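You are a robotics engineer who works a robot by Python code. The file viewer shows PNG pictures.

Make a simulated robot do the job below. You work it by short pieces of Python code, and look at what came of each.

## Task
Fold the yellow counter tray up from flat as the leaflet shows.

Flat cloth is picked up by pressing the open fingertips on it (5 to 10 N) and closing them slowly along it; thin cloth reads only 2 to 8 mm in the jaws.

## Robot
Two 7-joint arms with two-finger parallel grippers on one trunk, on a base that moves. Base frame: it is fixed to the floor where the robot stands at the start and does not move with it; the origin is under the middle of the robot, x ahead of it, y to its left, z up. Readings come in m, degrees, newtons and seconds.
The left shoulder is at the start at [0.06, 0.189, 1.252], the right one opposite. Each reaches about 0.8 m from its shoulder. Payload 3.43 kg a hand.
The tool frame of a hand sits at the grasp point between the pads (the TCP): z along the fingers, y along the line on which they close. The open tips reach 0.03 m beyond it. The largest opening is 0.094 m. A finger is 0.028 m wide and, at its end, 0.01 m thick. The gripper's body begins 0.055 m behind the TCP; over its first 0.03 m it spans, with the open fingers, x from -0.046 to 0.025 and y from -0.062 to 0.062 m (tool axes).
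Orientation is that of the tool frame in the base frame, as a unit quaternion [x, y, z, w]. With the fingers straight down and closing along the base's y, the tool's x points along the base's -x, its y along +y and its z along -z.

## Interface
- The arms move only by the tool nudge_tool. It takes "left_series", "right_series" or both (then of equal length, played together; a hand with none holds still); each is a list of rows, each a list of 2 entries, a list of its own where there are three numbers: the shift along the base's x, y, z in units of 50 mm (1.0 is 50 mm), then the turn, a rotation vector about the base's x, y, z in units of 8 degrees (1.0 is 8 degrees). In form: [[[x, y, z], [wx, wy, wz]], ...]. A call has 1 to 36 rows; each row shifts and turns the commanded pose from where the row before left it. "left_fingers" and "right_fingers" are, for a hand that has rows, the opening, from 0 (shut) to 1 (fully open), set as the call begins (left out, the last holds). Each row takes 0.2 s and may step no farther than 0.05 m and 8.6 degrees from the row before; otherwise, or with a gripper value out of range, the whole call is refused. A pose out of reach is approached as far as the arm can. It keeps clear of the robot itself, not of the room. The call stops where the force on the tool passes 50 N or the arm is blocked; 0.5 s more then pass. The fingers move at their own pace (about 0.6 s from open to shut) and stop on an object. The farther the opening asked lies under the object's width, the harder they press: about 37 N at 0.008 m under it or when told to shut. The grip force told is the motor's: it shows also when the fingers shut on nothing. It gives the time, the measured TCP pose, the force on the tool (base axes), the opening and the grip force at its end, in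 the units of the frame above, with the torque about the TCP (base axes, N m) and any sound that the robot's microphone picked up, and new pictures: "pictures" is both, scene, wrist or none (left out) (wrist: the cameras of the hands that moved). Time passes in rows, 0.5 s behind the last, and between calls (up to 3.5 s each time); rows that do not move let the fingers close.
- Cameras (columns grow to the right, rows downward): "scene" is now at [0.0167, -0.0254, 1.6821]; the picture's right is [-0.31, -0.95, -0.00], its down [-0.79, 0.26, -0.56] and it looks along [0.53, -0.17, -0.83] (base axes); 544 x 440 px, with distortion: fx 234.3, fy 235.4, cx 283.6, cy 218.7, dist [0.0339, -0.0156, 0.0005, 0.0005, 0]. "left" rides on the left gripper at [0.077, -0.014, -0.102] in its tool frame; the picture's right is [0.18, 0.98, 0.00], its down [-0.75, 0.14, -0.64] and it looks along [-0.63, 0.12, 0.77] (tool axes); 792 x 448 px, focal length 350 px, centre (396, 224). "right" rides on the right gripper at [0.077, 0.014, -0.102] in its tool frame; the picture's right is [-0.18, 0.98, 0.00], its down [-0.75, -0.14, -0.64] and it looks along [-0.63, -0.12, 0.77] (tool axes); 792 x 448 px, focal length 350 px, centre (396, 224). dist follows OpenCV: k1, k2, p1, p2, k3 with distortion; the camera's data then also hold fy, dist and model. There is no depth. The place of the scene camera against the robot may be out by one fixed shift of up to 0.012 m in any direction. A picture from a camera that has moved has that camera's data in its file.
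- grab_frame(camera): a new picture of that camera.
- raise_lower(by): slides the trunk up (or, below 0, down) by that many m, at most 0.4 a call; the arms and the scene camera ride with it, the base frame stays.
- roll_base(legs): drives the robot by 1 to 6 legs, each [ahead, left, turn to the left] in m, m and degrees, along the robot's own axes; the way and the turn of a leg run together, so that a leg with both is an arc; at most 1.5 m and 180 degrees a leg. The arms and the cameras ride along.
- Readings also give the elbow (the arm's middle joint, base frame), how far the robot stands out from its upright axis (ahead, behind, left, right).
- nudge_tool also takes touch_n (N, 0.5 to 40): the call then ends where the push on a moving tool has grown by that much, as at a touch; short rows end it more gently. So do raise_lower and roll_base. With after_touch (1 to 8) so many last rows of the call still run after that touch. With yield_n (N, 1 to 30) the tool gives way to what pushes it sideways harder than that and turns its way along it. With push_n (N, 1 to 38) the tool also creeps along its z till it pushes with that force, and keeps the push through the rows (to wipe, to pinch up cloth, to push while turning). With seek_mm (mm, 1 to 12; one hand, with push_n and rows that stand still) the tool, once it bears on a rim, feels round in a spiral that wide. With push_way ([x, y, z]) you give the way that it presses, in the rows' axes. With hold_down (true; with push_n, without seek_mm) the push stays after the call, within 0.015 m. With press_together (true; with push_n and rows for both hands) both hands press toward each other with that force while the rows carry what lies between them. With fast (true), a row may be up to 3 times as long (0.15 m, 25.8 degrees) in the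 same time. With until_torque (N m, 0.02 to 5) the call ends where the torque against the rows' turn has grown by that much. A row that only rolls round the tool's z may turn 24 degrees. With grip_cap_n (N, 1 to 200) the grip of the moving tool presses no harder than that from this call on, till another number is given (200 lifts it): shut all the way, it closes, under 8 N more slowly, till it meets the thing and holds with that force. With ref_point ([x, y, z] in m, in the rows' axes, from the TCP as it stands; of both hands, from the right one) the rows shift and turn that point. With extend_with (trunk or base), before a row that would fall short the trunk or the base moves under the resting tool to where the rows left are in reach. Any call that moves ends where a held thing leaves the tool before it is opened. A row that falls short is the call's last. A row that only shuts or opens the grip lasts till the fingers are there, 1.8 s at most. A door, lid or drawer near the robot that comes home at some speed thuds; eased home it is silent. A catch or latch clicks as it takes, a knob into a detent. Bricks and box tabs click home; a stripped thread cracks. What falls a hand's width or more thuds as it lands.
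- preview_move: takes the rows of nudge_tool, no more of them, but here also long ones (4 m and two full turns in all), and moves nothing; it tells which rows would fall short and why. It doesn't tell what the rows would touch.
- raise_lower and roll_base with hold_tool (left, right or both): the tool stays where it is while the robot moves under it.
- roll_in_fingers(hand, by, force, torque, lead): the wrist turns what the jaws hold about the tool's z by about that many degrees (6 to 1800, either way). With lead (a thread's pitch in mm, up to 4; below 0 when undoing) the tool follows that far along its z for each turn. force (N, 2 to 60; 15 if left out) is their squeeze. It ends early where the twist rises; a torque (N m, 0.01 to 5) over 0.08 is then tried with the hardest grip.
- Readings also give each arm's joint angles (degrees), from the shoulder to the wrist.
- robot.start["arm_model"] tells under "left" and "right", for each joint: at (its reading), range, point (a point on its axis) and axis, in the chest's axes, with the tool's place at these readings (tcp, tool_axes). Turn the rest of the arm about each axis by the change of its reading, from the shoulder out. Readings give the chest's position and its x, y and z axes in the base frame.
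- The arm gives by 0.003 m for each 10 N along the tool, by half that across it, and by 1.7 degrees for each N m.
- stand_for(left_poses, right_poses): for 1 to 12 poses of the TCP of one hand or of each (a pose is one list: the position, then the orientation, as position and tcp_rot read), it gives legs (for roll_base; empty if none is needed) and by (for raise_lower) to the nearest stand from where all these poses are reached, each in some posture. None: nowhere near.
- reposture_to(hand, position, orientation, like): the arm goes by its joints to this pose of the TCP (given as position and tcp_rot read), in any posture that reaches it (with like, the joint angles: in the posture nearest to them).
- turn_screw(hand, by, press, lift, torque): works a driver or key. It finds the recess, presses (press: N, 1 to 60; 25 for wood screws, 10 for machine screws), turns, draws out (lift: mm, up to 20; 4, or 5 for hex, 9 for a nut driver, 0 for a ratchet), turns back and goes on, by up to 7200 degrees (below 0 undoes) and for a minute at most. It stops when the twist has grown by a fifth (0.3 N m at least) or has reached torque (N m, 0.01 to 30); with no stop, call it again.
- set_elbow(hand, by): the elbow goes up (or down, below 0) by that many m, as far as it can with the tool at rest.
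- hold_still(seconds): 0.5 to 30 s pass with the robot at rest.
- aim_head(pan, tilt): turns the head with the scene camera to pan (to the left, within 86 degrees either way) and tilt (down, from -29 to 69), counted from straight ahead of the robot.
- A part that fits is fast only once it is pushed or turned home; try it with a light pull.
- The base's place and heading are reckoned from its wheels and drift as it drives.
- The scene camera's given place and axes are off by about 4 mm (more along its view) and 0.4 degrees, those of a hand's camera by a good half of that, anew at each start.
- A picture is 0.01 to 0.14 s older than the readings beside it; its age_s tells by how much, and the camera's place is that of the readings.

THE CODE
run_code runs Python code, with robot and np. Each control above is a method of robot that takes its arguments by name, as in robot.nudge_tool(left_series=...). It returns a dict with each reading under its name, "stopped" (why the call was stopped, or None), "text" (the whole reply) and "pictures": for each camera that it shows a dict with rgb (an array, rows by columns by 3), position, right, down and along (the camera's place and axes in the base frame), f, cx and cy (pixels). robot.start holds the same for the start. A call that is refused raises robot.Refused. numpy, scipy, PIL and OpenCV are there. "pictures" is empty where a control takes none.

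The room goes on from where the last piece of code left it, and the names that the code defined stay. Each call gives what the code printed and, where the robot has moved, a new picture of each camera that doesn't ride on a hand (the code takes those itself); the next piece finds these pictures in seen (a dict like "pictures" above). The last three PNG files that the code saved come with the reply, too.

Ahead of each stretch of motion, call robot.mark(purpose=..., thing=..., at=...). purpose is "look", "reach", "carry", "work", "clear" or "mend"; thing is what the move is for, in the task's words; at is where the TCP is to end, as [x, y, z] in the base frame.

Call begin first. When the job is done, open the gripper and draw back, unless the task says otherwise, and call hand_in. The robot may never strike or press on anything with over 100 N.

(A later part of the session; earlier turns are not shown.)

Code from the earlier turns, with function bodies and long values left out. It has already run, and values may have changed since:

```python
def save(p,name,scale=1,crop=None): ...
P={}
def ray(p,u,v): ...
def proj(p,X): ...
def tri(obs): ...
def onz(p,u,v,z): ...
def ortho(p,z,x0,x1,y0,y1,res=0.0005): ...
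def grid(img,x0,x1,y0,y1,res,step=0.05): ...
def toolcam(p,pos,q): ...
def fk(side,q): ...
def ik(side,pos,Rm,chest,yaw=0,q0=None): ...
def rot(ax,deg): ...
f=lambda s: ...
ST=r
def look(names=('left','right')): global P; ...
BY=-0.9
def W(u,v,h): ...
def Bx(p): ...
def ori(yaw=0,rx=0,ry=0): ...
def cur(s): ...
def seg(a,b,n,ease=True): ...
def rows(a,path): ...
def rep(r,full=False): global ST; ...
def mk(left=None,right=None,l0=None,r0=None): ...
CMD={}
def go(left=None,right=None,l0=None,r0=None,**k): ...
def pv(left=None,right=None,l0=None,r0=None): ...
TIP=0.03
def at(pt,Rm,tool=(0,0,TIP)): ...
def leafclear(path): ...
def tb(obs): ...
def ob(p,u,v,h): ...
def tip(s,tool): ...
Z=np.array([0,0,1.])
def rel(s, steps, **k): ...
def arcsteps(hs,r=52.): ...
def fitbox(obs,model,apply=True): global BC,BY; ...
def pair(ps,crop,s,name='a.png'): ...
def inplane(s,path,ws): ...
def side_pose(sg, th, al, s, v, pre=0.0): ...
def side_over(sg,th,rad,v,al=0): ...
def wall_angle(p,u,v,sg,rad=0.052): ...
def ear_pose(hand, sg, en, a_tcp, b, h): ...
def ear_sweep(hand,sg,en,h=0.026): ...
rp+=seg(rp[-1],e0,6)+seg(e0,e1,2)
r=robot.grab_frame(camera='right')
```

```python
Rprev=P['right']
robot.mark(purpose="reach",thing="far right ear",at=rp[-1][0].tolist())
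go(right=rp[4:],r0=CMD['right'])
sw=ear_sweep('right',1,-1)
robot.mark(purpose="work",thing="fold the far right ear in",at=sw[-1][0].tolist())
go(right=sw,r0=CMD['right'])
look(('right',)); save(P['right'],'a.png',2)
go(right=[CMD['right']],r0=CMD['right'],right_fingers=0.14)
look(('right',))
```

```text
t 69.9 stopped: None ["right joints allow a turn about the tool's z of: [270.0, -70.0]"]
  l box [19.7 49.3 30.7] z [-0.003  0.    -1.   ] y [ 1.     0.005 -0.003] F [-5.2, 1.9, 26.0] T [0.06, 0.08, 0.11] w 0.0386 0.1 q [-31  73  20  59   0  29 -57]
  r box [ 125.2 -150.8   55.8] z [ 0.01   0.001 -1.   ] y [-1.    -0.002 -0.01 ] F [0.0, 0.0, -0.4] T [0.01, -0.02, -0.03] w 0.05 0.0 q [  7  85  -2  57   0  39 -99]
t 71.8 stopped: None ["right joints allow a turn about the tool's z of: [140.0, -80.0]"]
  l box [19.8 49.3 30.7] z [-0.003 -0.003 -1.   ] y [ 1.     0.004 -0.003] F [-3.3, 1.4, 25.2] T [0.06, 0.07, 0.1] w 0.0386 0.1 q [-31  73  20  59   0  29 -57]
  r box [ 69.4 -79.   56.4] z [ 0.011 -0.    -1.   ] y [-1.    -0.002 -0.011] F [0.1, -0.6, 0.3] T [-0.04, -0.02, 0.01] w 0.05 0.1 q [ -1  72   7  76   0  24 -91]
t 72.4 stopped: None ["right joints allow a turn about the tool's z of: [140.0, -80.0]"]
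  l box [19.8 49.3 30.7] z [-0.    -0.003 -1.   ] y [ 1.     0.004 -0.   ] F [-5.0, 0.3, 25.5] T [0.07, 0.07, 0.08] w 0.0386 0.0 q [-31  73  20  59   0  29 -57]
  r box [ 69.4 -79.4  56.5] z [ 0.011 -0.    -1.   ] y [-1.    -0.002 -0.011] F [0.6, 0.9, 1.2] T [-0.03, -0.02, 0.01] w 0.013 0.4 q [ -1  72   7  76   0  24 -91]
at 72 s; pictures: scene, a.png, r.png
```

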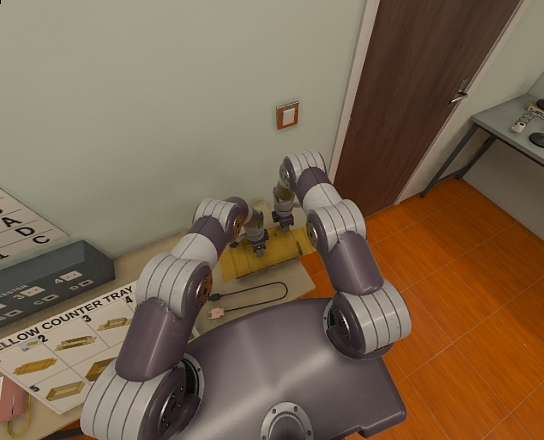

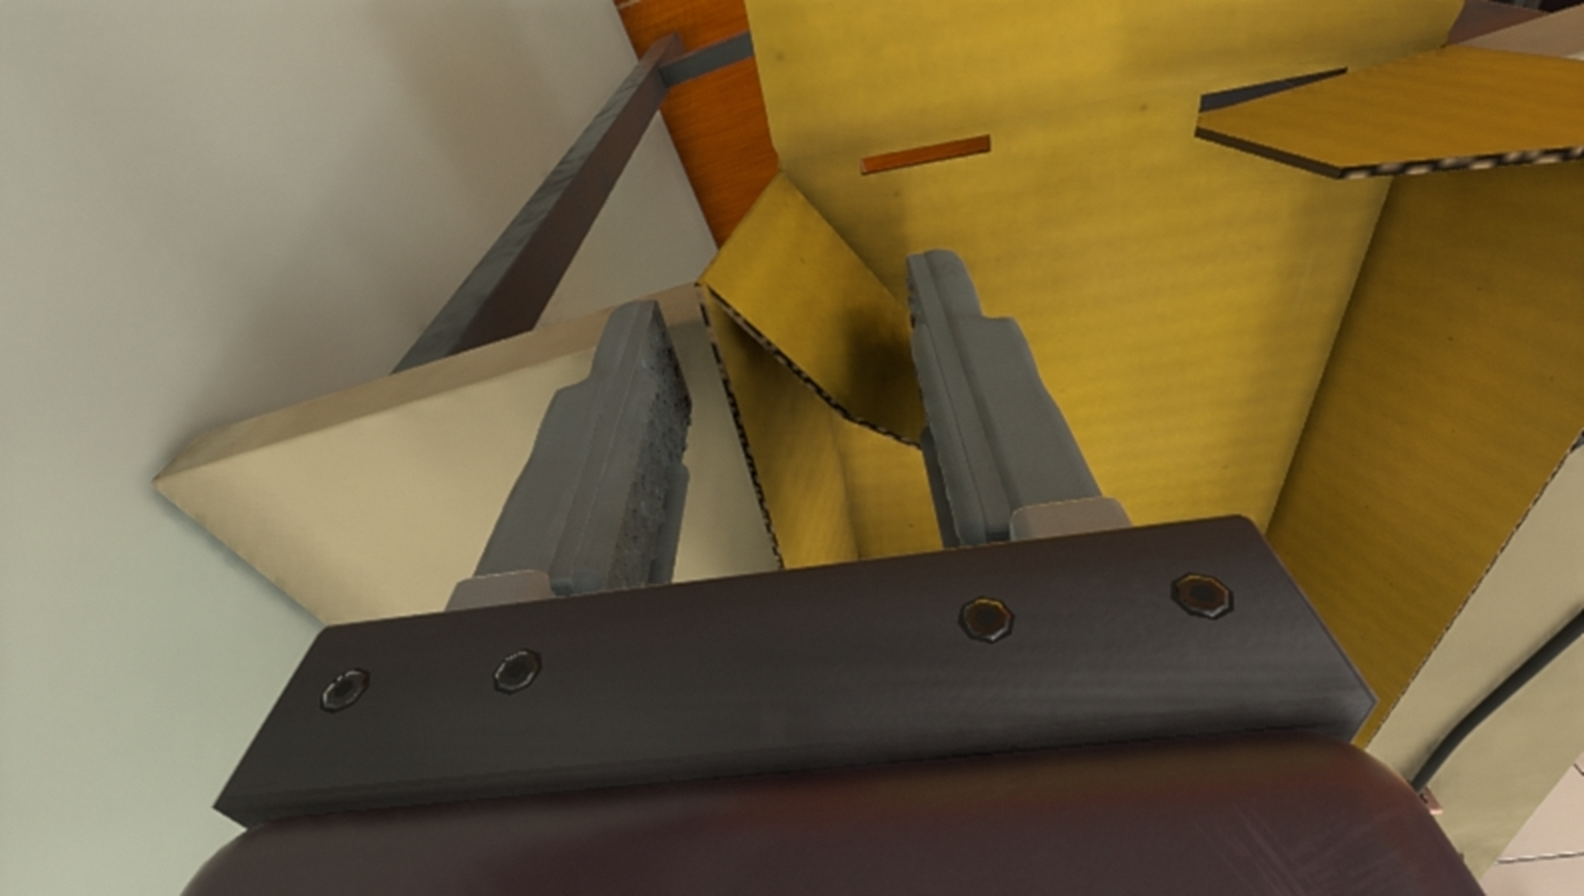

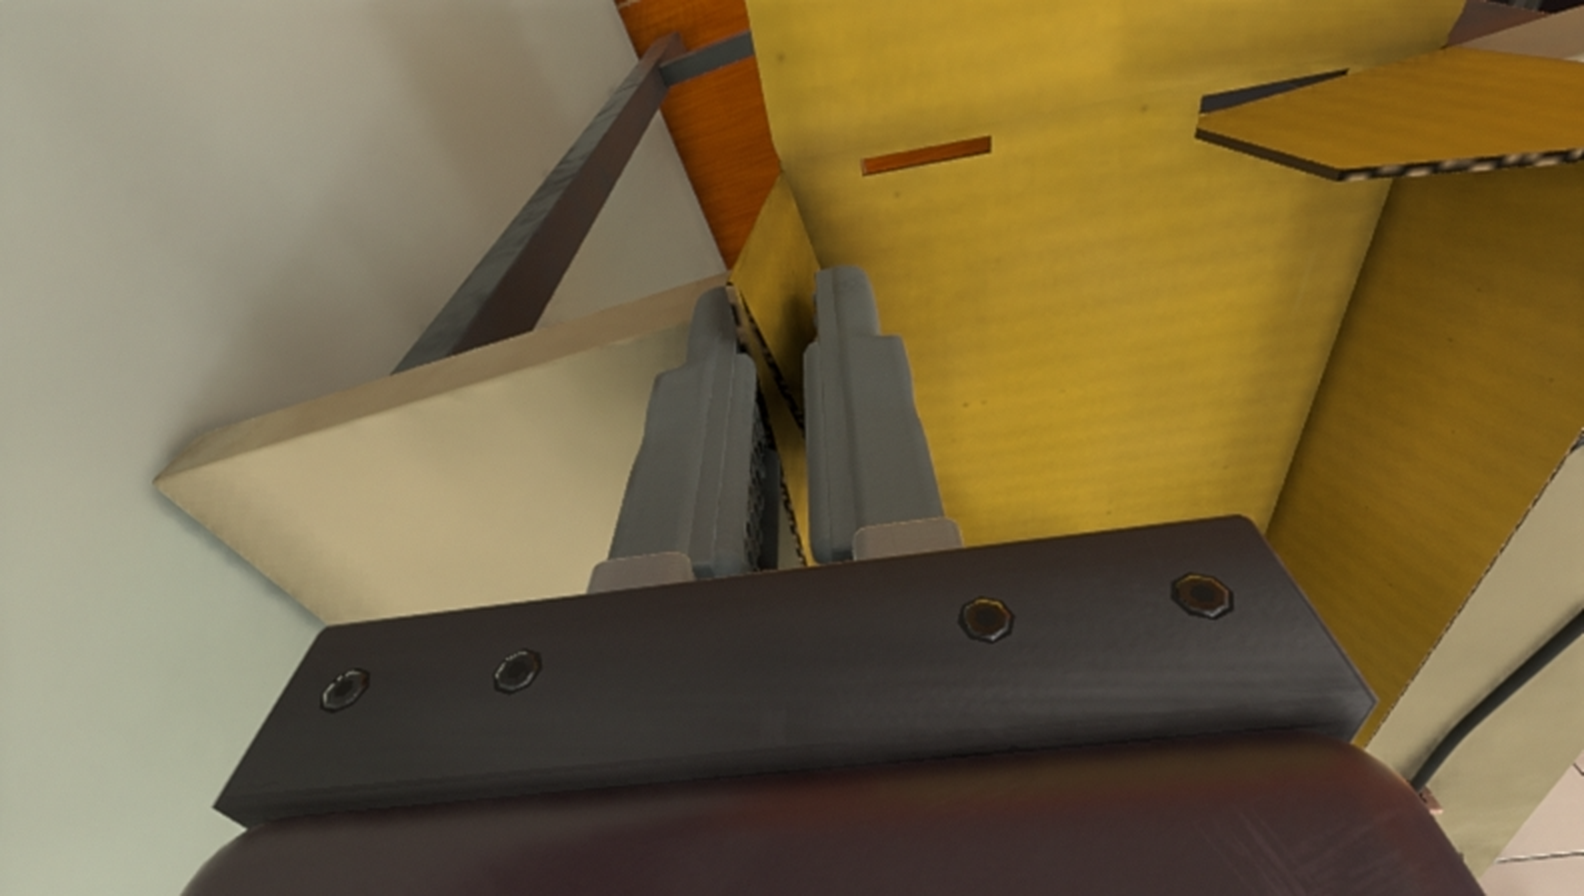

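```python
def ear_release(hand,sg,en): return [ear_pose(hand,sg,en,a,b,h) for a,b,h in [(0.0,0.022,0.027),(0.004,0.008,0.034),(0.008,-0.008,0.048),(0.014,-0.016,0.068)]]
rp=ear_release('right',1,-1)
robot.mark(purpose="clear",thing="far right ear",at=rp[-1][0].tolist())
go(right=rp,r0=CMD['right'],right_fingers=0.53)
look(('right',)); save(P['right'],'a.png',2)
def held(s):
    p,Rm=cur(s); return (p-Z*0.00033*ST[s+'_force'][2],Rm)
Rh=ori(90); r1=at((0.003,-0.060,0.062),Rh); r2=at((0,-0.055,0.004),Rh)
rp=seg(CMD['right'],r1,4)+seg(r1,r2,6)
l0=held('left'); l1=at((0.005,0.06,0.062),ori(-90)); e0=ear_pose('left',-1,1,-0.057,-0.045,0.062); e1=ear_pose('left',-1,1,-0.058,-0.047,0.027)
lp=seg(l0,l1,3,False)+seg(l1,e0,5)+seg(e0,e1,2)
leafclear(lp[::3]+[ear_pose('left',1,1,-0.058,-0.047,0.027)])
pv(lp,rp,l0=l0,r0=CMD['right'])
```

```text
t 73.7 stopped: None ["right joints allow a turn about the tool's z of: [270.0, -70.0]"]
  l box [19.9 49.2 30.7] z [-0.    -0.003 -1.   ] y [ 1.     0.004 -0.   ] F [-4.4, 2.8, 25.7] T [0.06, 0.06, 0.1] w 0.0386 0.1 q [-31  73  20  59   0  29 -57]
  r box [  51.3 -119.1   98.5] z [ 0.013  0.001 -1.   ] y [-1.    -0.002 -0.013] F [-0.6, 0.7, 0.3] T [0.02, 0.01, 0.02] w 0.0501 0.2 q [  4  63   9  85   0  23 -97]
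leaflet clearance [(0.255, 0.0), (0.214, 0.0), (0.122, 0.0), (0.103, 0.0), (0.186, 0.0)]
every row is in reach
at 74 s; pictures: scene, r.png, a.png
```

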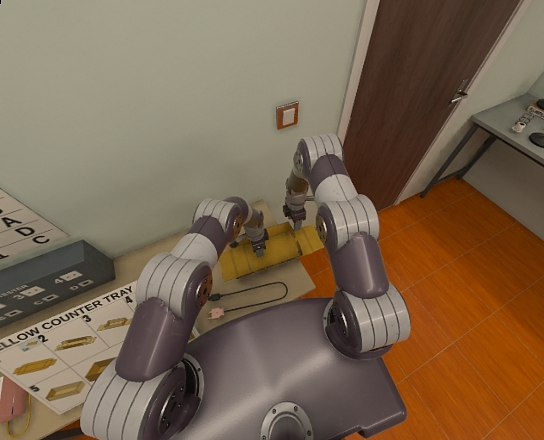

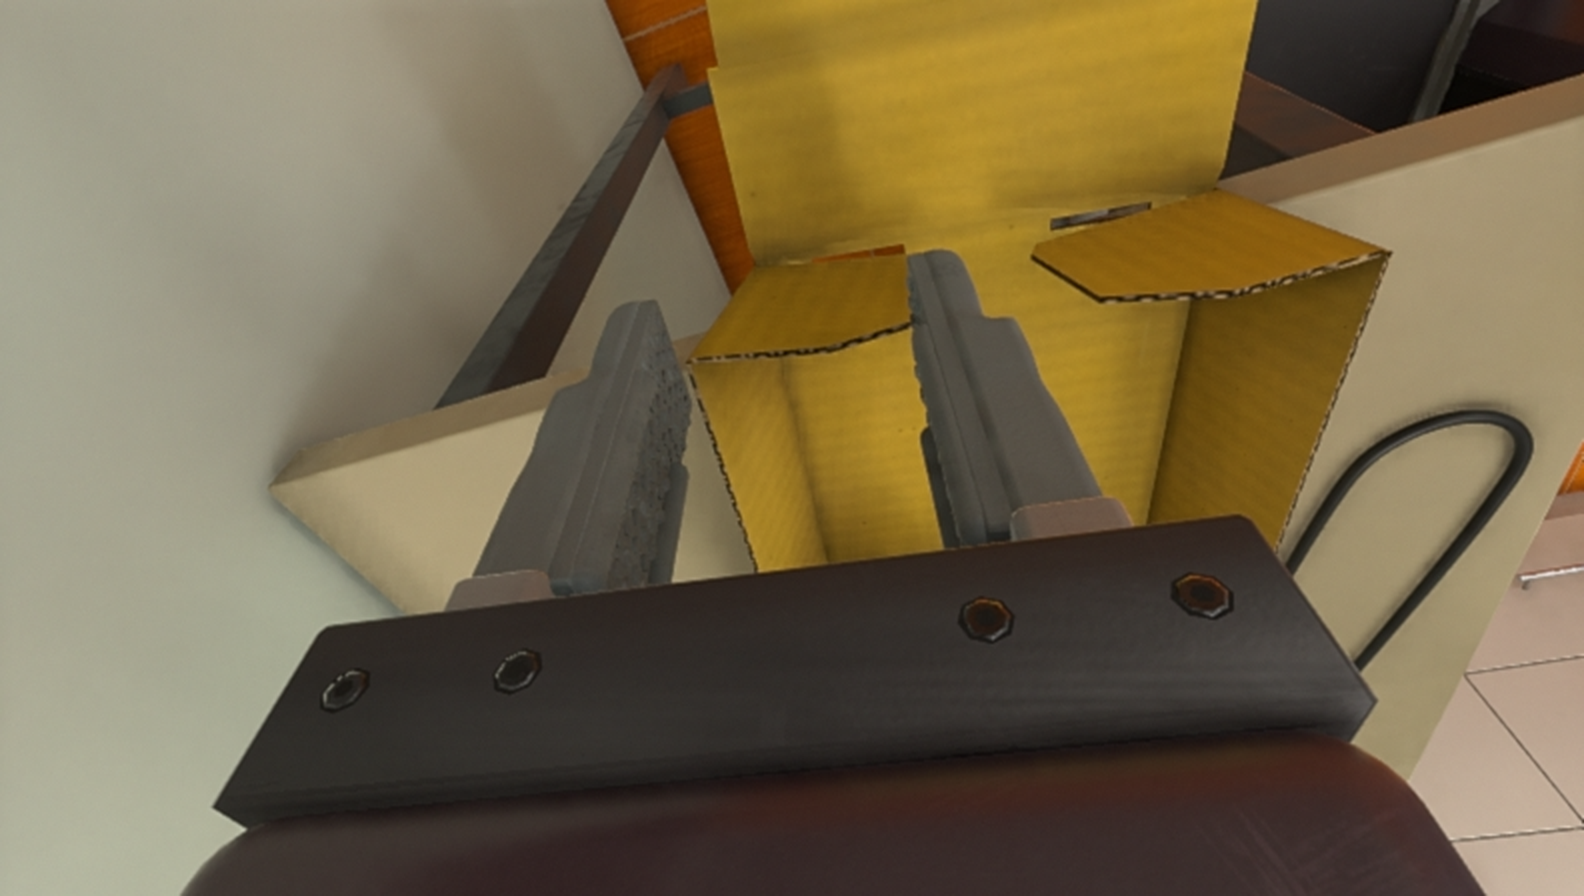

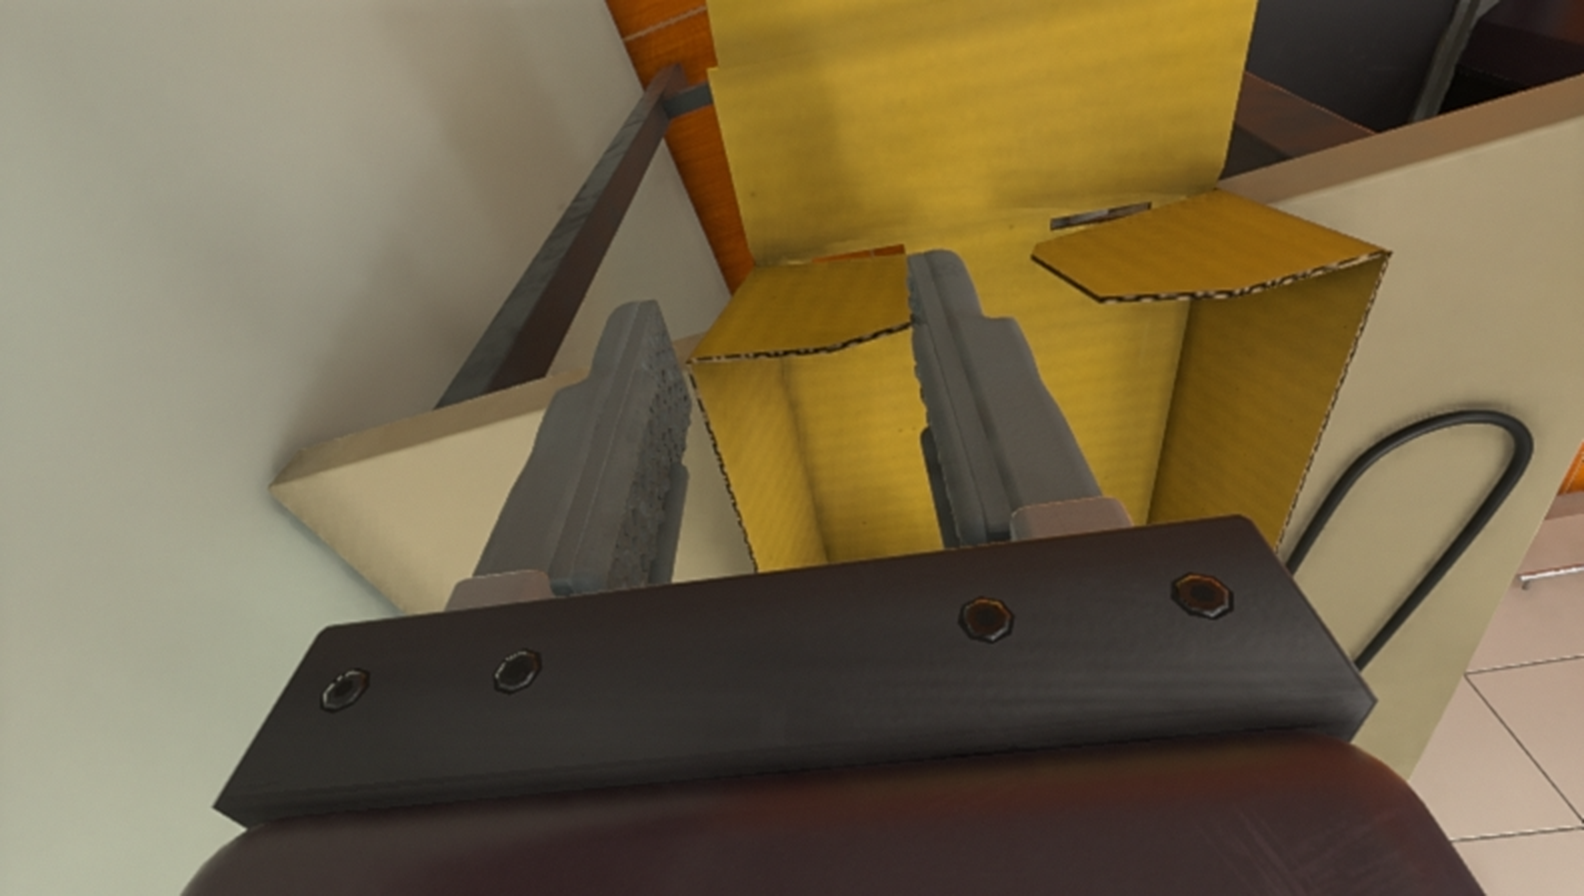

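```python
Rears=P['right']
robot.mark(purpose="reach",thing="near left ear",at=e1[0].tolist())
go(lp,rp,l0=l0,r0=CMD['right'],left_fingers=0.53)
robot.mark(purpose="work",thing="hold the tray's floor down",at=at((0,-0.055,0),Rh)[0].tolist())
go(right=[cur('right')]*3,push_n=12,push_way=[0,0,-1],hold_down=True)
print(tip('left',(0,0,TIP)),tip('right',(0,0,TIP)))
look()
```

```text
t 76.6 stopped: None ["left joints allow a turn about the tool's z of: [270.0, -360.0]", "right joints allow a turn about the tool's z of: [260.0, -80.0]"]
  l box [-125.8  151.6   55.9] z [-0.003  0.    -1.   ] y [ 1.     0.004 -0.003] F [-0.7, -0.1, -0.1] T [0.0, 0.03, -0.03] w 0.0499 0.1 q [-30  48  38  99   0  -5 -58]
  r box [  3.6 -55.4  33.8] z [ 0.006  0.003 -1.   ] y [-1.    -0.002 -0.006] F [-0.5, -0.6, 0.0] T [0.0, -0.02, 0.02] w 0.0501 0.1 q [ -5  67  16  88   0   9 -88]
t 77.4 stopped: None ["right joints allow a turn about the tool's z of: [260.0, -80.0]"]
  l box [-126.4  152.    55.5] z [-0.003  0.    -1.   ] y [ 1.     0.004 -0.003] F [0.2, 0.3, -0.3] T [0.01, -0.01, -0.02] w 0.0499 0.2 q [-30  48  38  99   0  -5 -58]
  r box [  2.8 -55.4  30.6] z [ 0.003 -0.    -1.   ] y [-1.    -0.002 -0.003] F [-0.8, -0.2, 12.5] T [-0.03, 0.19, 0.01] w 0.0501 0.2 q [ -5  68  16  87   0  10 -88]
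[-126.5  152.    25.5] [  2.8 -55.4   0.6]
at 77 s; pictures: scene, l.png, r.png
```

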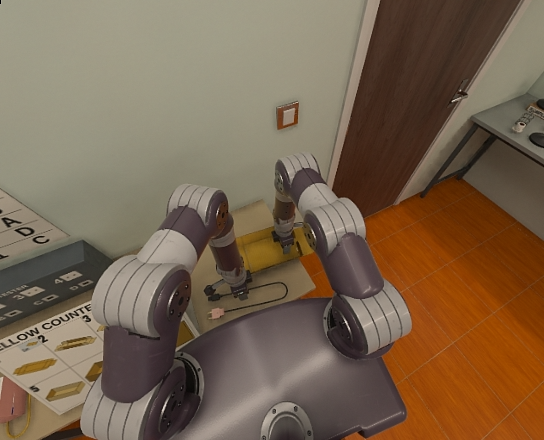

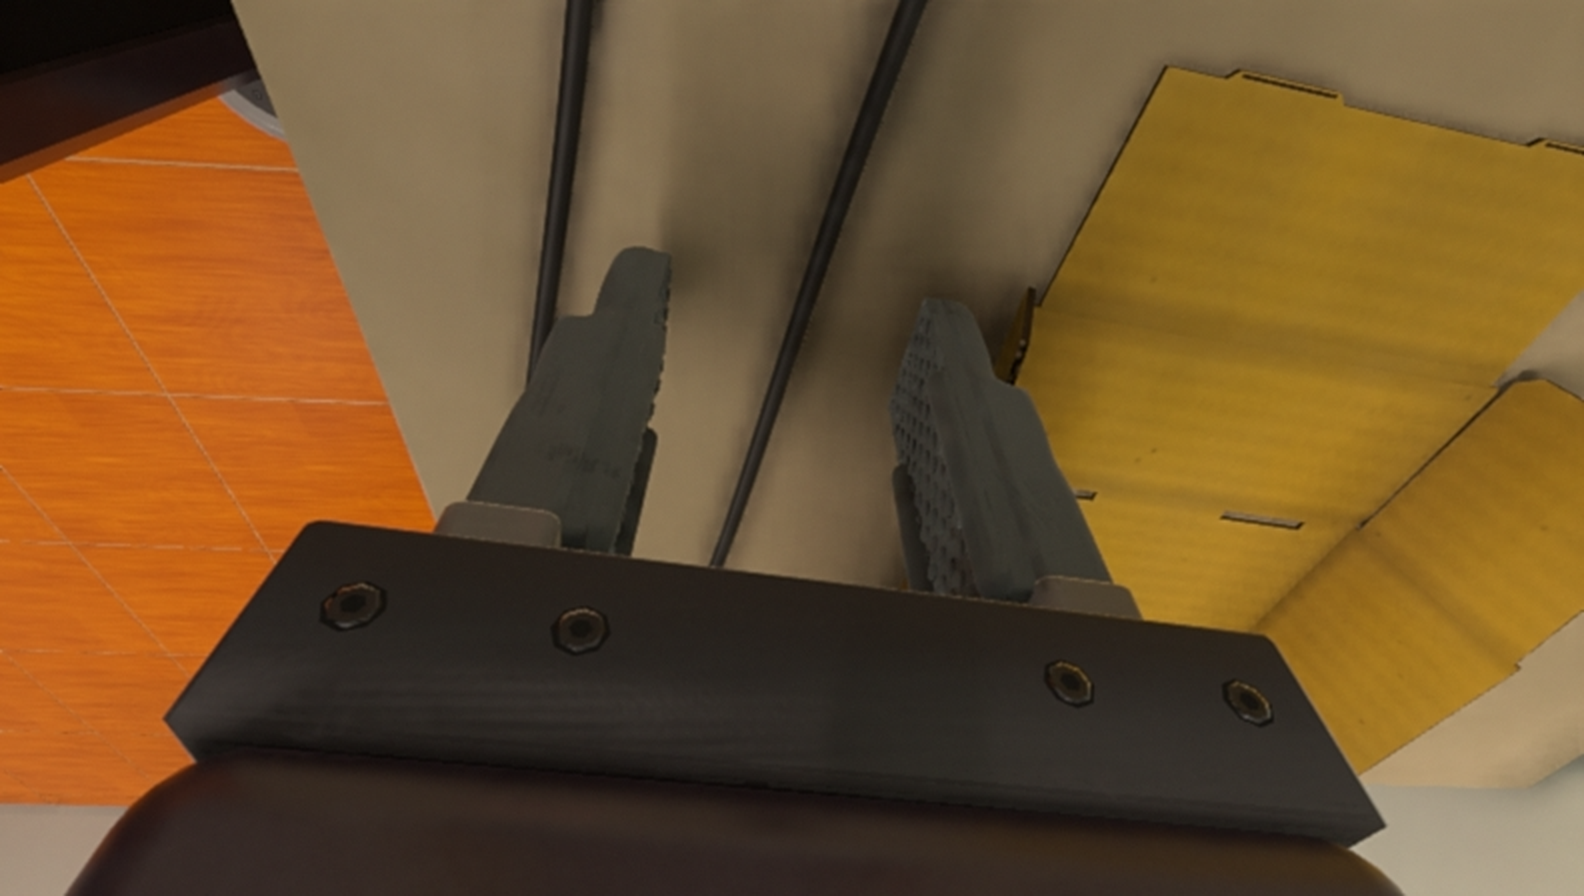

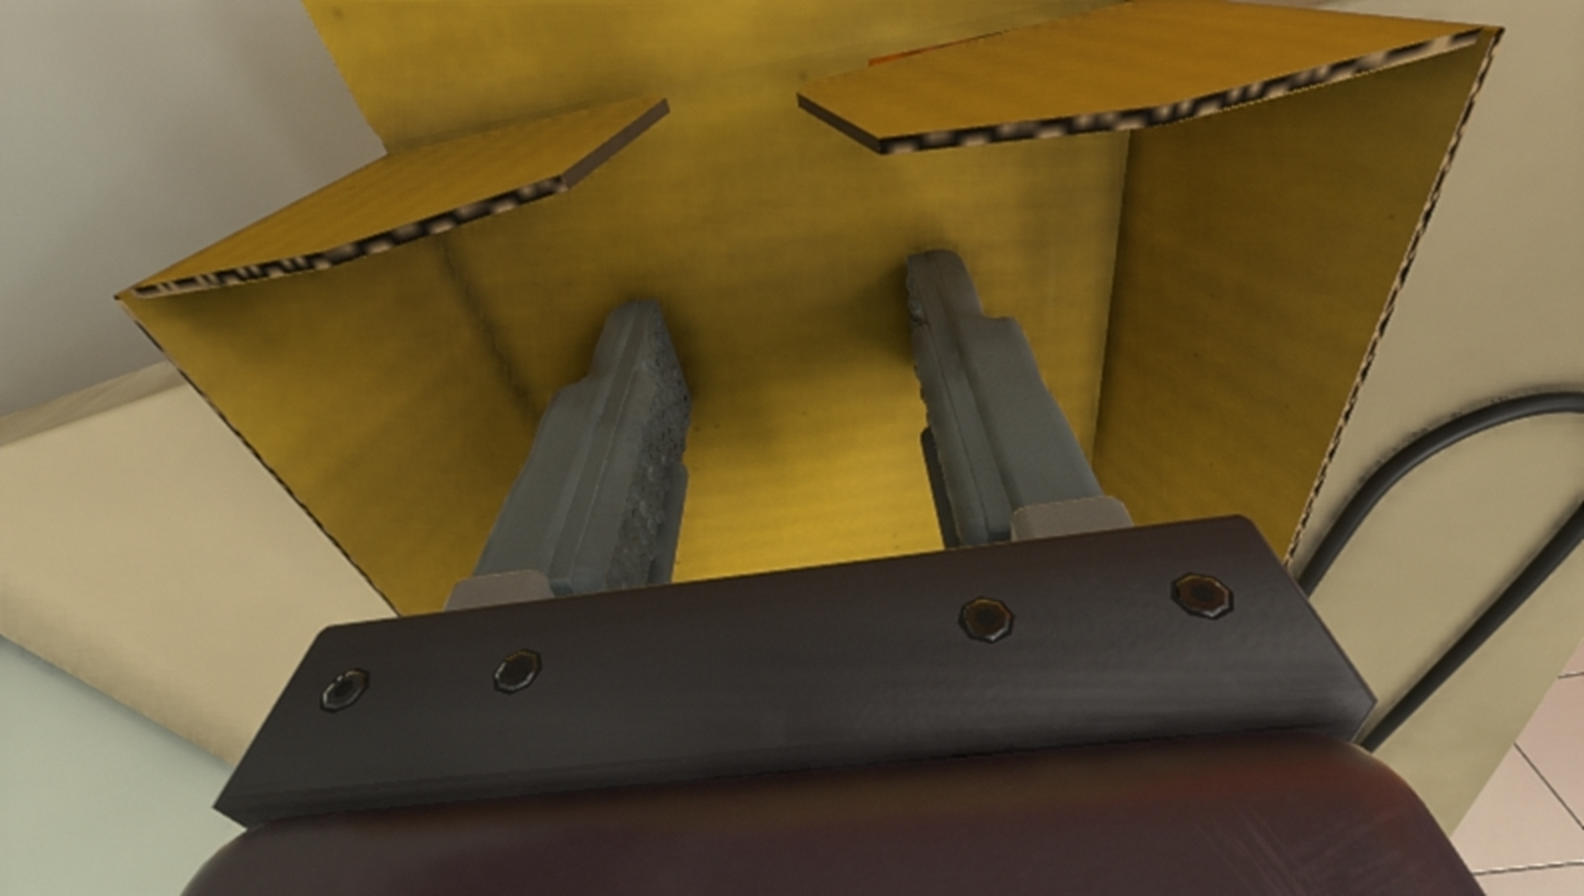

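```python
Rh_pic=P['right']; Lflap=P['left']
print(ob(Lflap,1262,520,0),ob(Lflap,1362,527,0),ob(Lflap,1167,68,0))
print('ear hinge tops',tb([(Rears,1388,253),(Rh_pic,1500,30)]),tb([(Rears,692,361),(Rh_pic,117,296)]),'ear tip',tb([(Rears,1101,299),(Rh_pic,882,147)]))
sw=ear_sweep('left',-1,1)
robot.mark(purpose="work",thing="fold the near left ear in",at=sw[-1][0].tolist())
go(left=sw)
go(left=[CMD['left']],l0=CMD['left'],left_fingers=0.14)
look(('left',)); save(P['left'],'a.png',2)
if ST['stopped'] is None and ST['left_gripper_force']<3:
    lp=ear_release('left',-1,1)
    e0=ear_pose('left',1,1,-0.058,-0.045,0.064); e1=ear_pose('left',1,1,-0.058,-0.047,0.026)
    lp+=seg(lp[-1],e0,6)+seg(e0,e1,2)
    robot.mark(purpose="reach",thing="far left ear",at=e1[0].tolist())
    go(left=lp,l0=CMD['left'],left_fingers=0.53)
    look(('left',))
```

```text
[37.5 98.9  0. ] [ 71.4 102.2   0. ] [-61.2 212.9   0. ]
ear hinge tops (array([ -81.7, -106.4,   48.9]), array([ 0.4,  0.2, -0.2, -0.1])) (array([  81.7, -106.1,   49.8]), array([-0.1,  0.7,  0. , -0.3])) ear tip (array([ -18. , -107.1,   51.3]), array([-0.4,  0.5,  0.2, -0.2]))
t 79.5 stopped: None ["left joints allow a turn about the tool's z of: [120.0, -220.0]"]
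  l box [-70.5  78.9  55.1] z [-0.003  0.003 -1.   ] y [ 1.    -0.006 -0.003] F [0.9, 0.0, 1.0] T [0.0, 0.0, -0.01] w 0.0499 0.5 q [-34  56  29  84   0  11 -53]
  r box [  3.1 -55.3  30.6] z [ 0.003  0.003 -1.   ] y [-1.    -0.002 -0.003] F [-2.7, 0.0, 13.5] T [-0.02, 0.17, 0.03] w 0.0501 0.1 q [ -5  67  16  87   0  10 -88]
t 80.1 stopped: None ["left joints allow a turn about the tool's z of: [120.0, -220.0]"]
  l box [-70.3  78.8  55.6] z [-0.001  0.001 -1.   ] y [ 1.    -0.006 -0.001] F [0.1, -0.7, 0.4] T [0.04, -0.04, 0.01] w 0.013 0.2 q [-34  56  29  84   0  11 -53]
  r box [  3.1 -55.3  30.6] z [ 0.003 -0.    -1.   ] y [-1.    -0.002 -0.003] F [-0.5, -0.4, 13.5] T [-0.05, 0.2, 0.01] w 0.0501 0.1 q [ -5  67  16  87   0  10 -87]
t 83.0 stopped: None ["left joints allow a turn about the tool's z of: [100.0, -240.0]"]
  l box [125.5 152.1  54.6] z [-0.004  0.002 -1.   ] y [ 1.    -0.006 -0.004] F [0.1, -0.6, 0.7] T [0.01, 0.0, -0.01] w 0.0498 0.0 q [-15  81   9  48   0  42 -73]
  r box [  3.2 -55.1  30.6] z [ 0.003 -0.    -1.   ] y [-1.    -0.005 -0.003] F [-0.2, -0.9, 12.1] T [-0.05, 0.18, 0.03] w 0.0501 0.3 q [ -5  67  16  87   0  10 -87]
at 83 s; pictures: scene, a.png, l.png
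```

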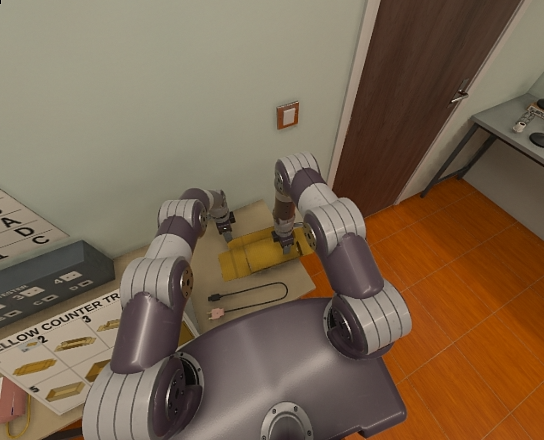

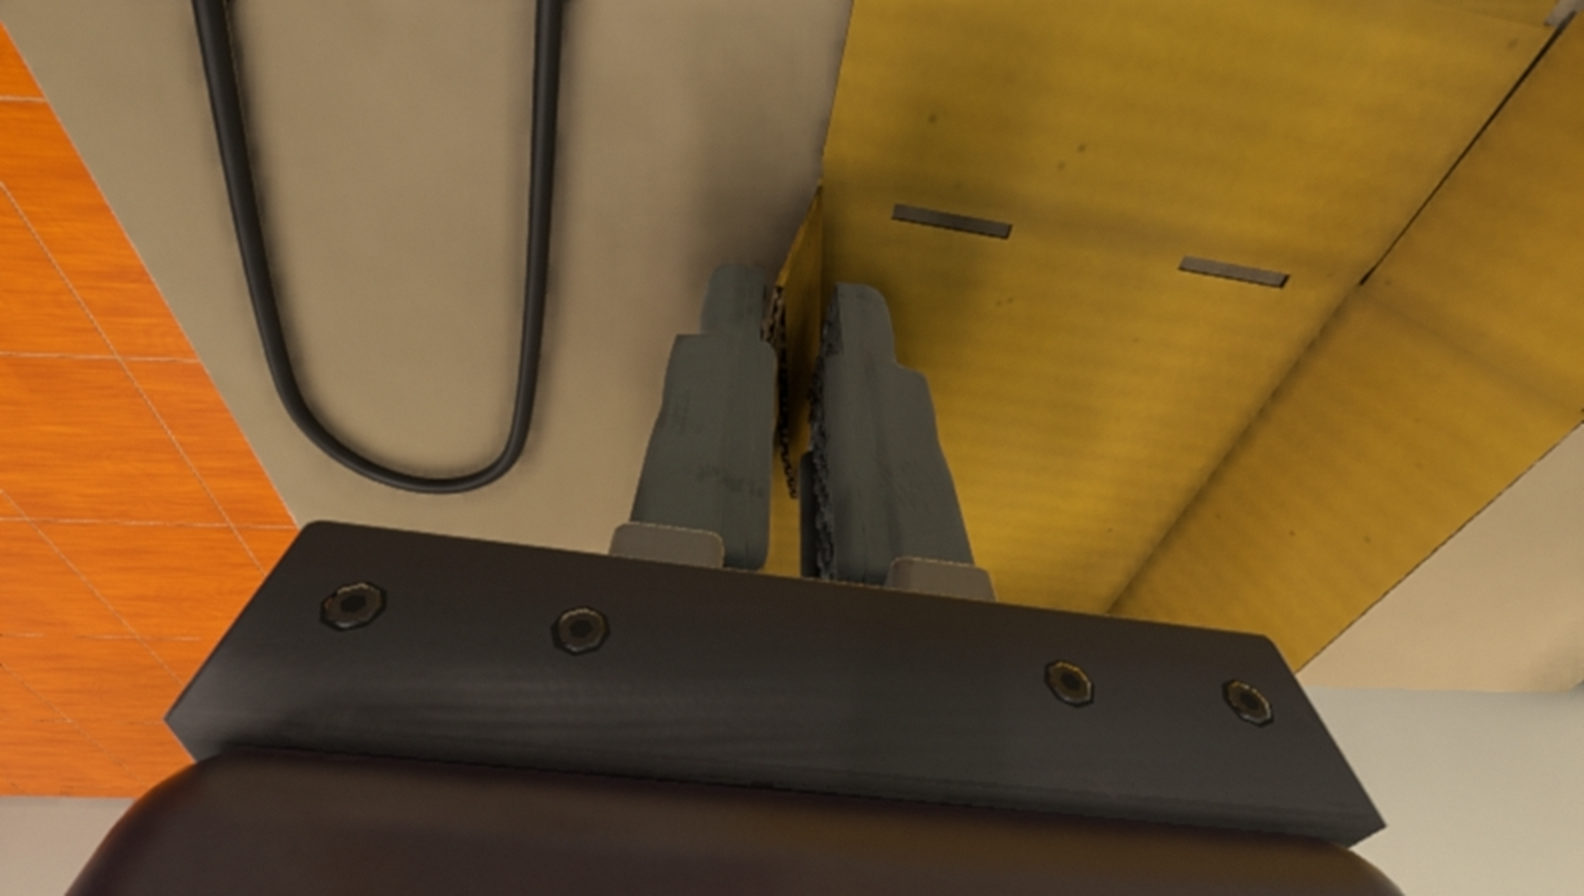

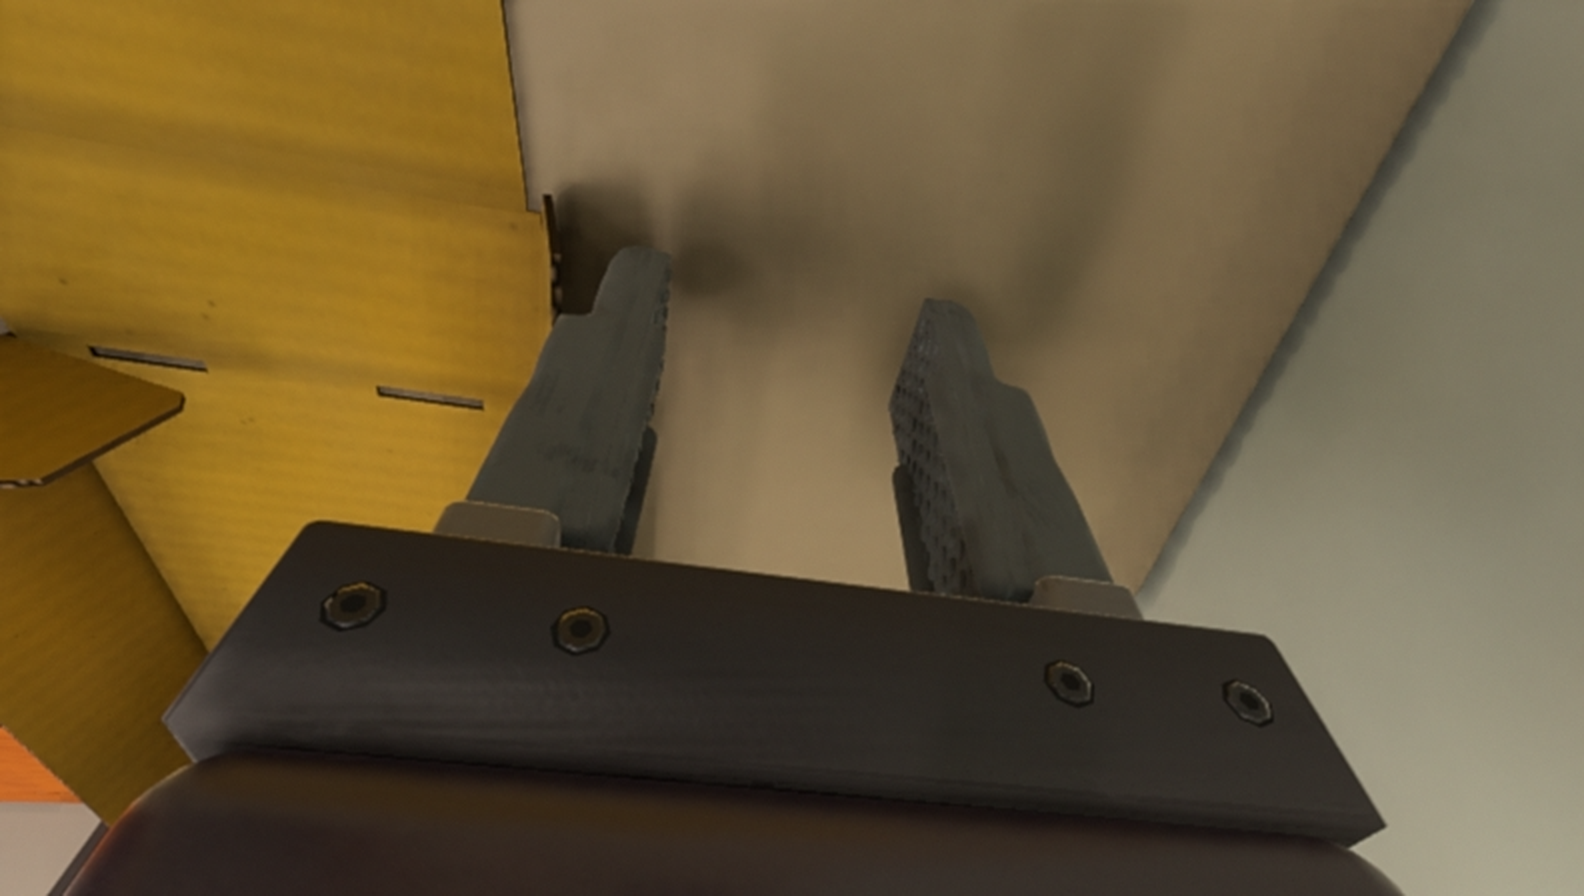

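```python
sw=ear_sweep('left',1,1)
robot.mark(purpose="work",thing="fold the far left ear in",at=sw[-1][0].tolist())
go(left=sw,l0=CMD['left'])
go(left=[CMD['left']],l0=CMD['left'],left_fingers=0.15)
lp=ear_release('left',1,1)
robot.mark(purpose="clear",thing="far left ear",at=lp[-1][0].tolist())
go(left=lp,l0=CMD['left'],left_fingers=0.53)
look(('left',)); Lears=P['left']
```

```text
t 85.0 stopped: None ["left joints allow a turn about the tool's z of: [110.0, -230.0]"]
  l box [68.6 79.1 56.3] z [-0.004  0.004 -1.   ] y [ 1.    -0.006 -0.004] F [-0.7, -0.3, 0.6] T [-0.01, 0.0, -0.04] w 0.0502 0.0 q [-25  74  14  56   0  36 -63]
  r box [  3.2 -55.   30.6] z [ 0.003 -0.    -1.   ] y [-1.    -0.005 -0.003] F [0.2, -1.4, 11.7] T [-0.02, 0.2, 0.04] w 0.0501 0.4 q [ -5  67  16  87   0  10 -88]
t 85.6 stopped: None ["left joints allow a turn about the tool's z of: [110.0, -230.0]"]
  l box [68.3 79.  56. ] z [-0.003  0.003 -1.   ] y [ 1.    -0.006 -0.003] F [0.7, -0.4, 1.2] T [-0.03, 0.0, -0.01] w 0.014 0.7 q [-25  74  14  56   0  36 -63]
  r box [  3.1 -55.   30.6] z [ 0.003 -0.    -1.   ] y [-1.    -0.005 -0.003] F [-0.2, -0.4, 12.2] T [-0.01, 0.2, 0.01] w 0.0501 0.2 q [ -5  67  16  87   0  10 -88]
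t 87.0 stopped: None ["left joints allow a turn about the tool's z of: [100.0, -240.0]"]
  l box [ 52.2 120.6  98.4] z [-0.001  0.001 -1.   ] y [ 1.    -0.006 -0.001] F [0.0, -0.3, -0.3] T [0.0, 0.01, 0.01] w 0.0501 0.1 q [-21  60  20  70   0  30 -67]
  r box [  3.2 -55.   30.6] z [ 0.003 -0.    -1.   ] y [-1.    -0.005 -0.003] F [-1.6, -0.4, 12.9] T [-0.06, 0.19, 0.03] w 0.0501 0.3 q [ -5  67  16  87   0  10 -88]
at 87 s; pictures: scene, l.png
```

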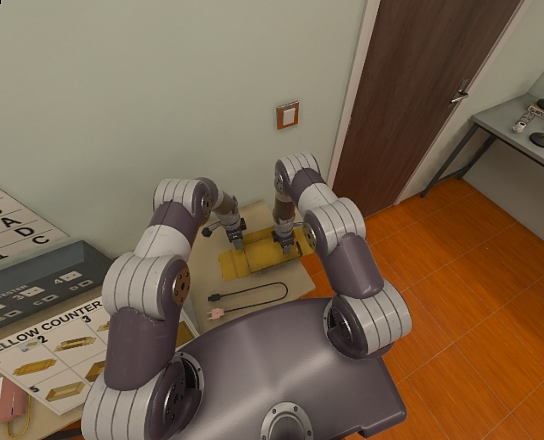

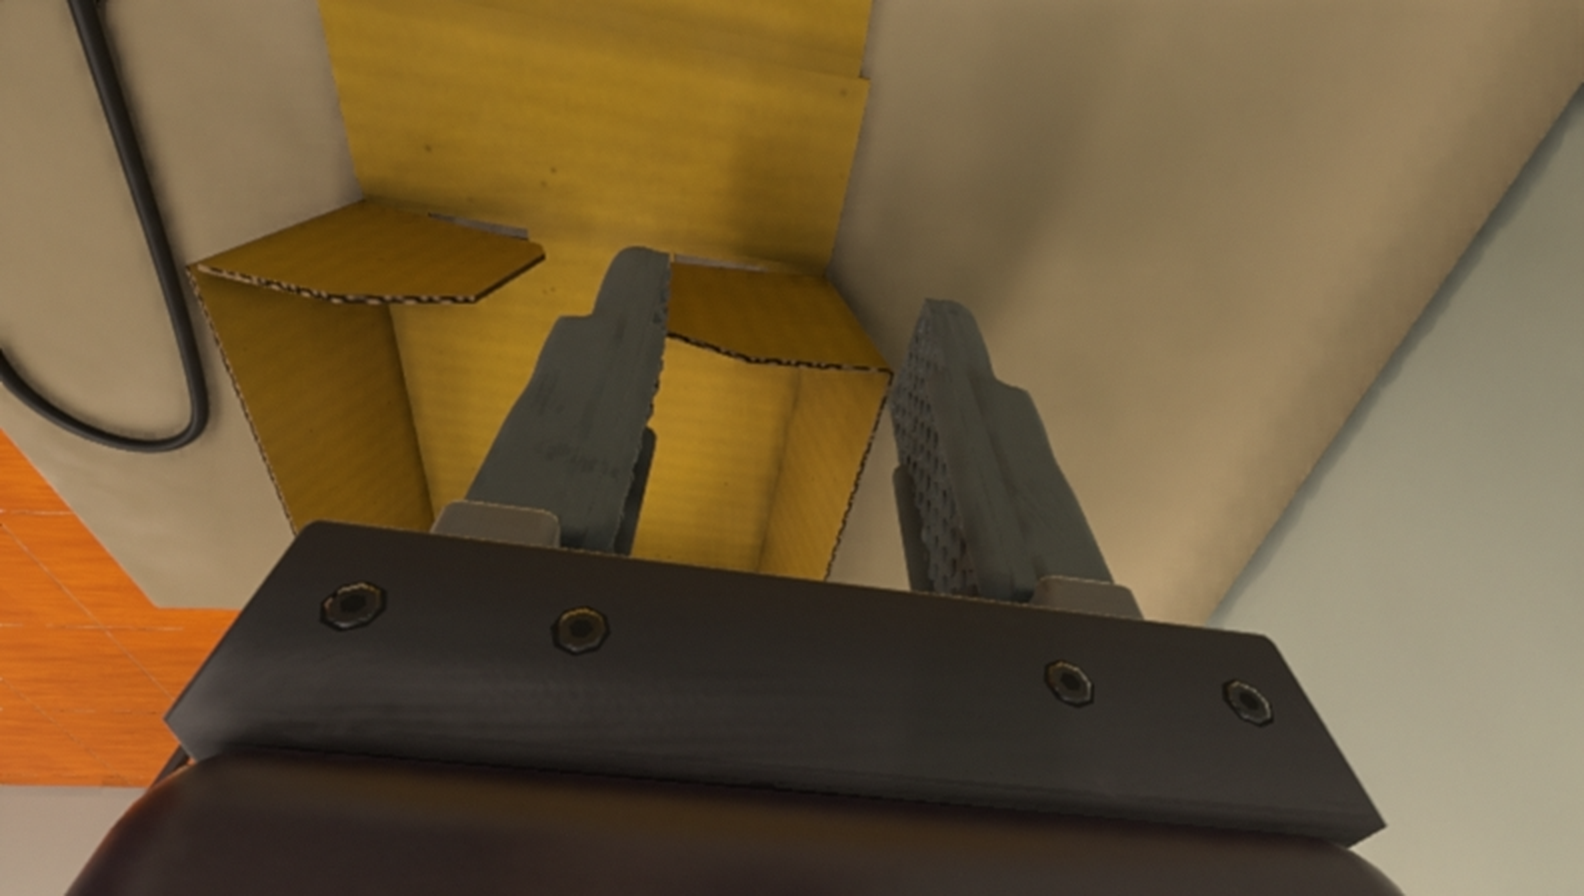

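```python
def onv(p,u,v,vv):
    o,d=ray(p,u/2,v/2); o=Bx(o); d=rot('z',BY).T@d; return ((o+d*(vv-o[1])/d[1])*1000).round(1)
print('right ears',[onv(Rh_pic,u,v,-0.1055) for u,v in [(1150,118),(882,147),(800,100),(320,263),(565,183),(667,105)]])
print('left ears',[onv(Lears,u,v,0.104) for u,v in [(190,268),(335,298),(475,298),(890,372),(752,360)]])
l1=at((0.001,0.103,0.064),ori(-90))
robot.mark(purpose="reach",thing="left ears' top edges",at=l1[0].tolist())
go(left=seg(CMD['left'],l1,3),l0=CMD['left'],left_fingers=0.9)
look(('left',))
```

```text
right ears [array([ -45.8, -105.5,   53.2]), array([ -18.2, -105.5,   46.3]), array([  -8.6, -105.5,   17.8]), array([  52.7, -105.5,   50.1]), array([  23.8, -105.5,   36.5]), array([  14.2, -105.5,    3.8])]
left ears [array([-86., 104.,  50.]), array([-52.9, 104. ,  53.2]), array([-24.7, 104. ,  43.6]), array([ 81.1, 104. ,  47.9]), array([ 45. , 104. ,  52.3])]
t 88.2 stopped: None ["left joints allow a turn about the tool's z of: [110.0, -230.0]"]
  l box [ -0.5 103.1  94. ] z [-0.001  0.001 -1.   ] y [ 1.    -0.006 -0.001] F [-0.4, 0.5, 0.5] T [0.0, -0.03, -0.02] w 0.084 0.1 q [-26  54  25  78   0  22 -62]
  r box [  3.2 -55.   30.6] z [ 0.003 -0.    -1.   ] y [-1.    -0.005 -0.003] F [-0.5, -0.9, 12.1] T [-0.05, 0.17, 0.03] w 0.0501 0.0 q [ -5  67  16  87   0  10 -88]
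at 88 s; pictures: scene, l.png
```

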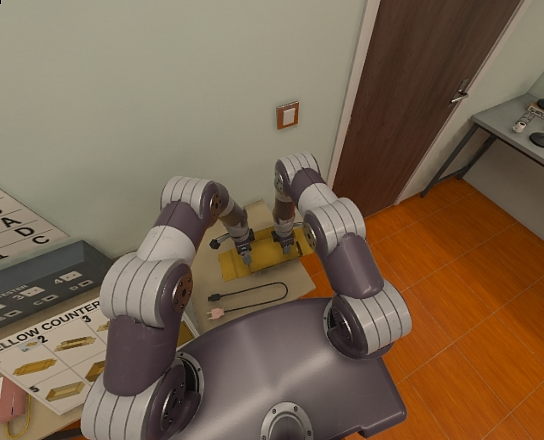

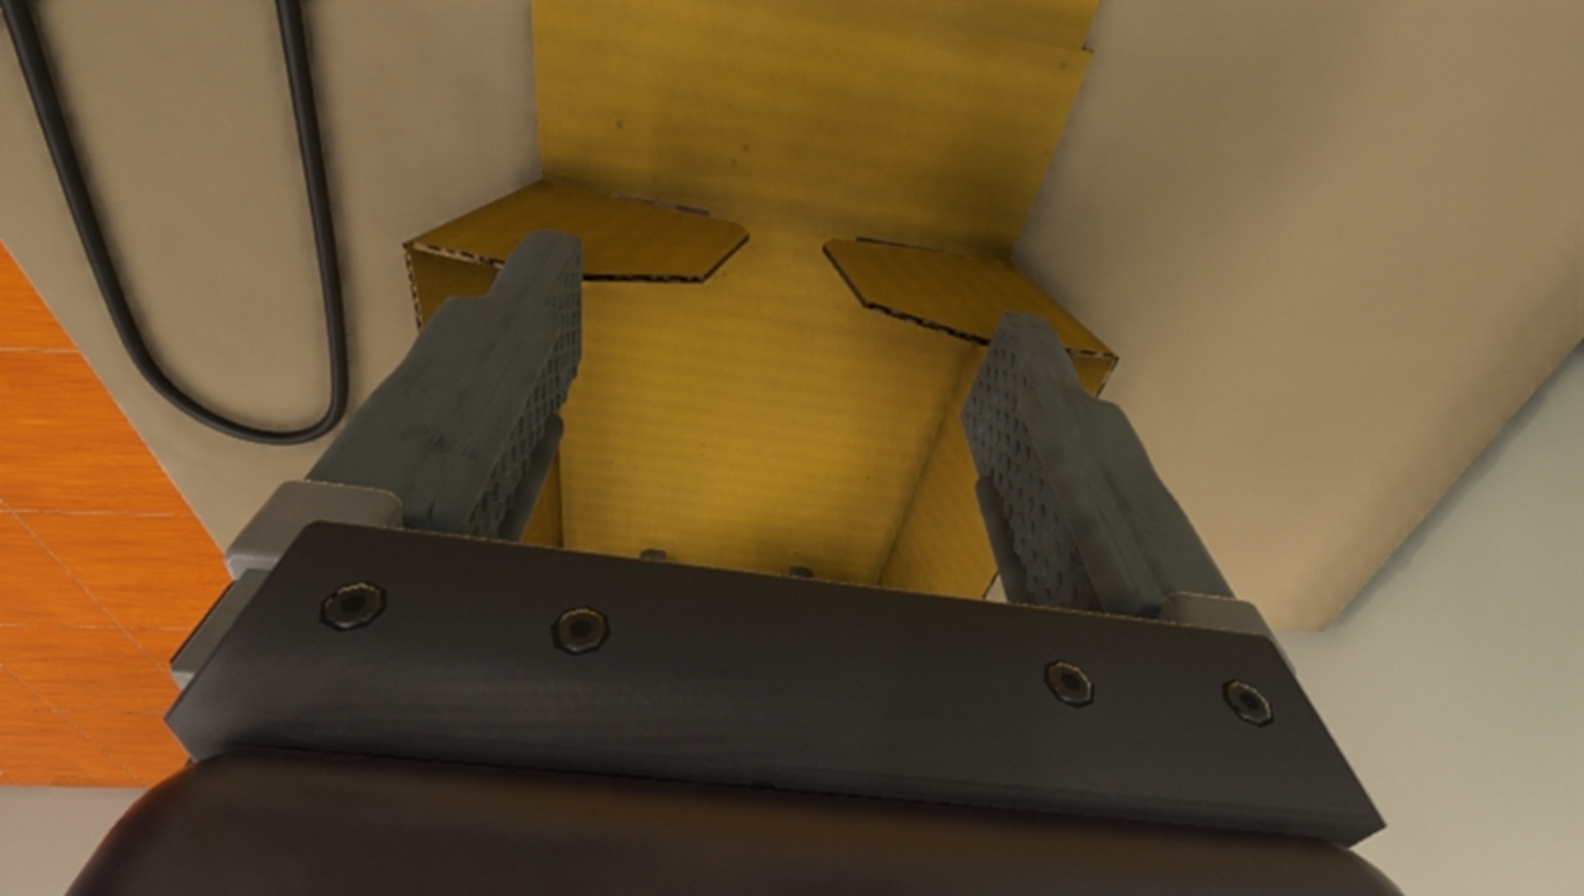

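```python
La=P['left']
print('hinge tops',tb([(Lears,188,267),(La,405,245)]),tb([(Lears,891,372),(La,1117,357)]))
print('near tip top',tb([(Lears,475,298),(La,704,279)]),'tip bottom',tb([(Lears,544,256),(La,747,236)]))
print('far corner',tb([(Lears,752,360),(La,985,342)]))
print([onv(La,u,v,0.104) for u,v in [(865,303),(825,247)]])
```

```text
hinge tops (array([-82.3, 107.1,  54.8]), array([ 0. ,  0.3, -0. , -0.3])) (array([ 80.1, 106.7,  52.2]), array([-0., -0.,  0.,  0.]))
near tip top (array([-19.5, 111.6,  56.6]), array([ 0. ,  0.5, -0. , -0.5])) tip bottom (array([-11.5, 111. ,  29.4]), array([ 0. ,  0.1, -0. , -0.1]))
far corner (array([ 44.6, 108.5,  58.9]), array([-0. , -0.4,  0. ,  0.3]))
[array([ 19.4, 104. ,  40.6]), array([ 10.4, 104. ,  11.4])]
at 88 s; pictures: none, as the robot has not moved
```

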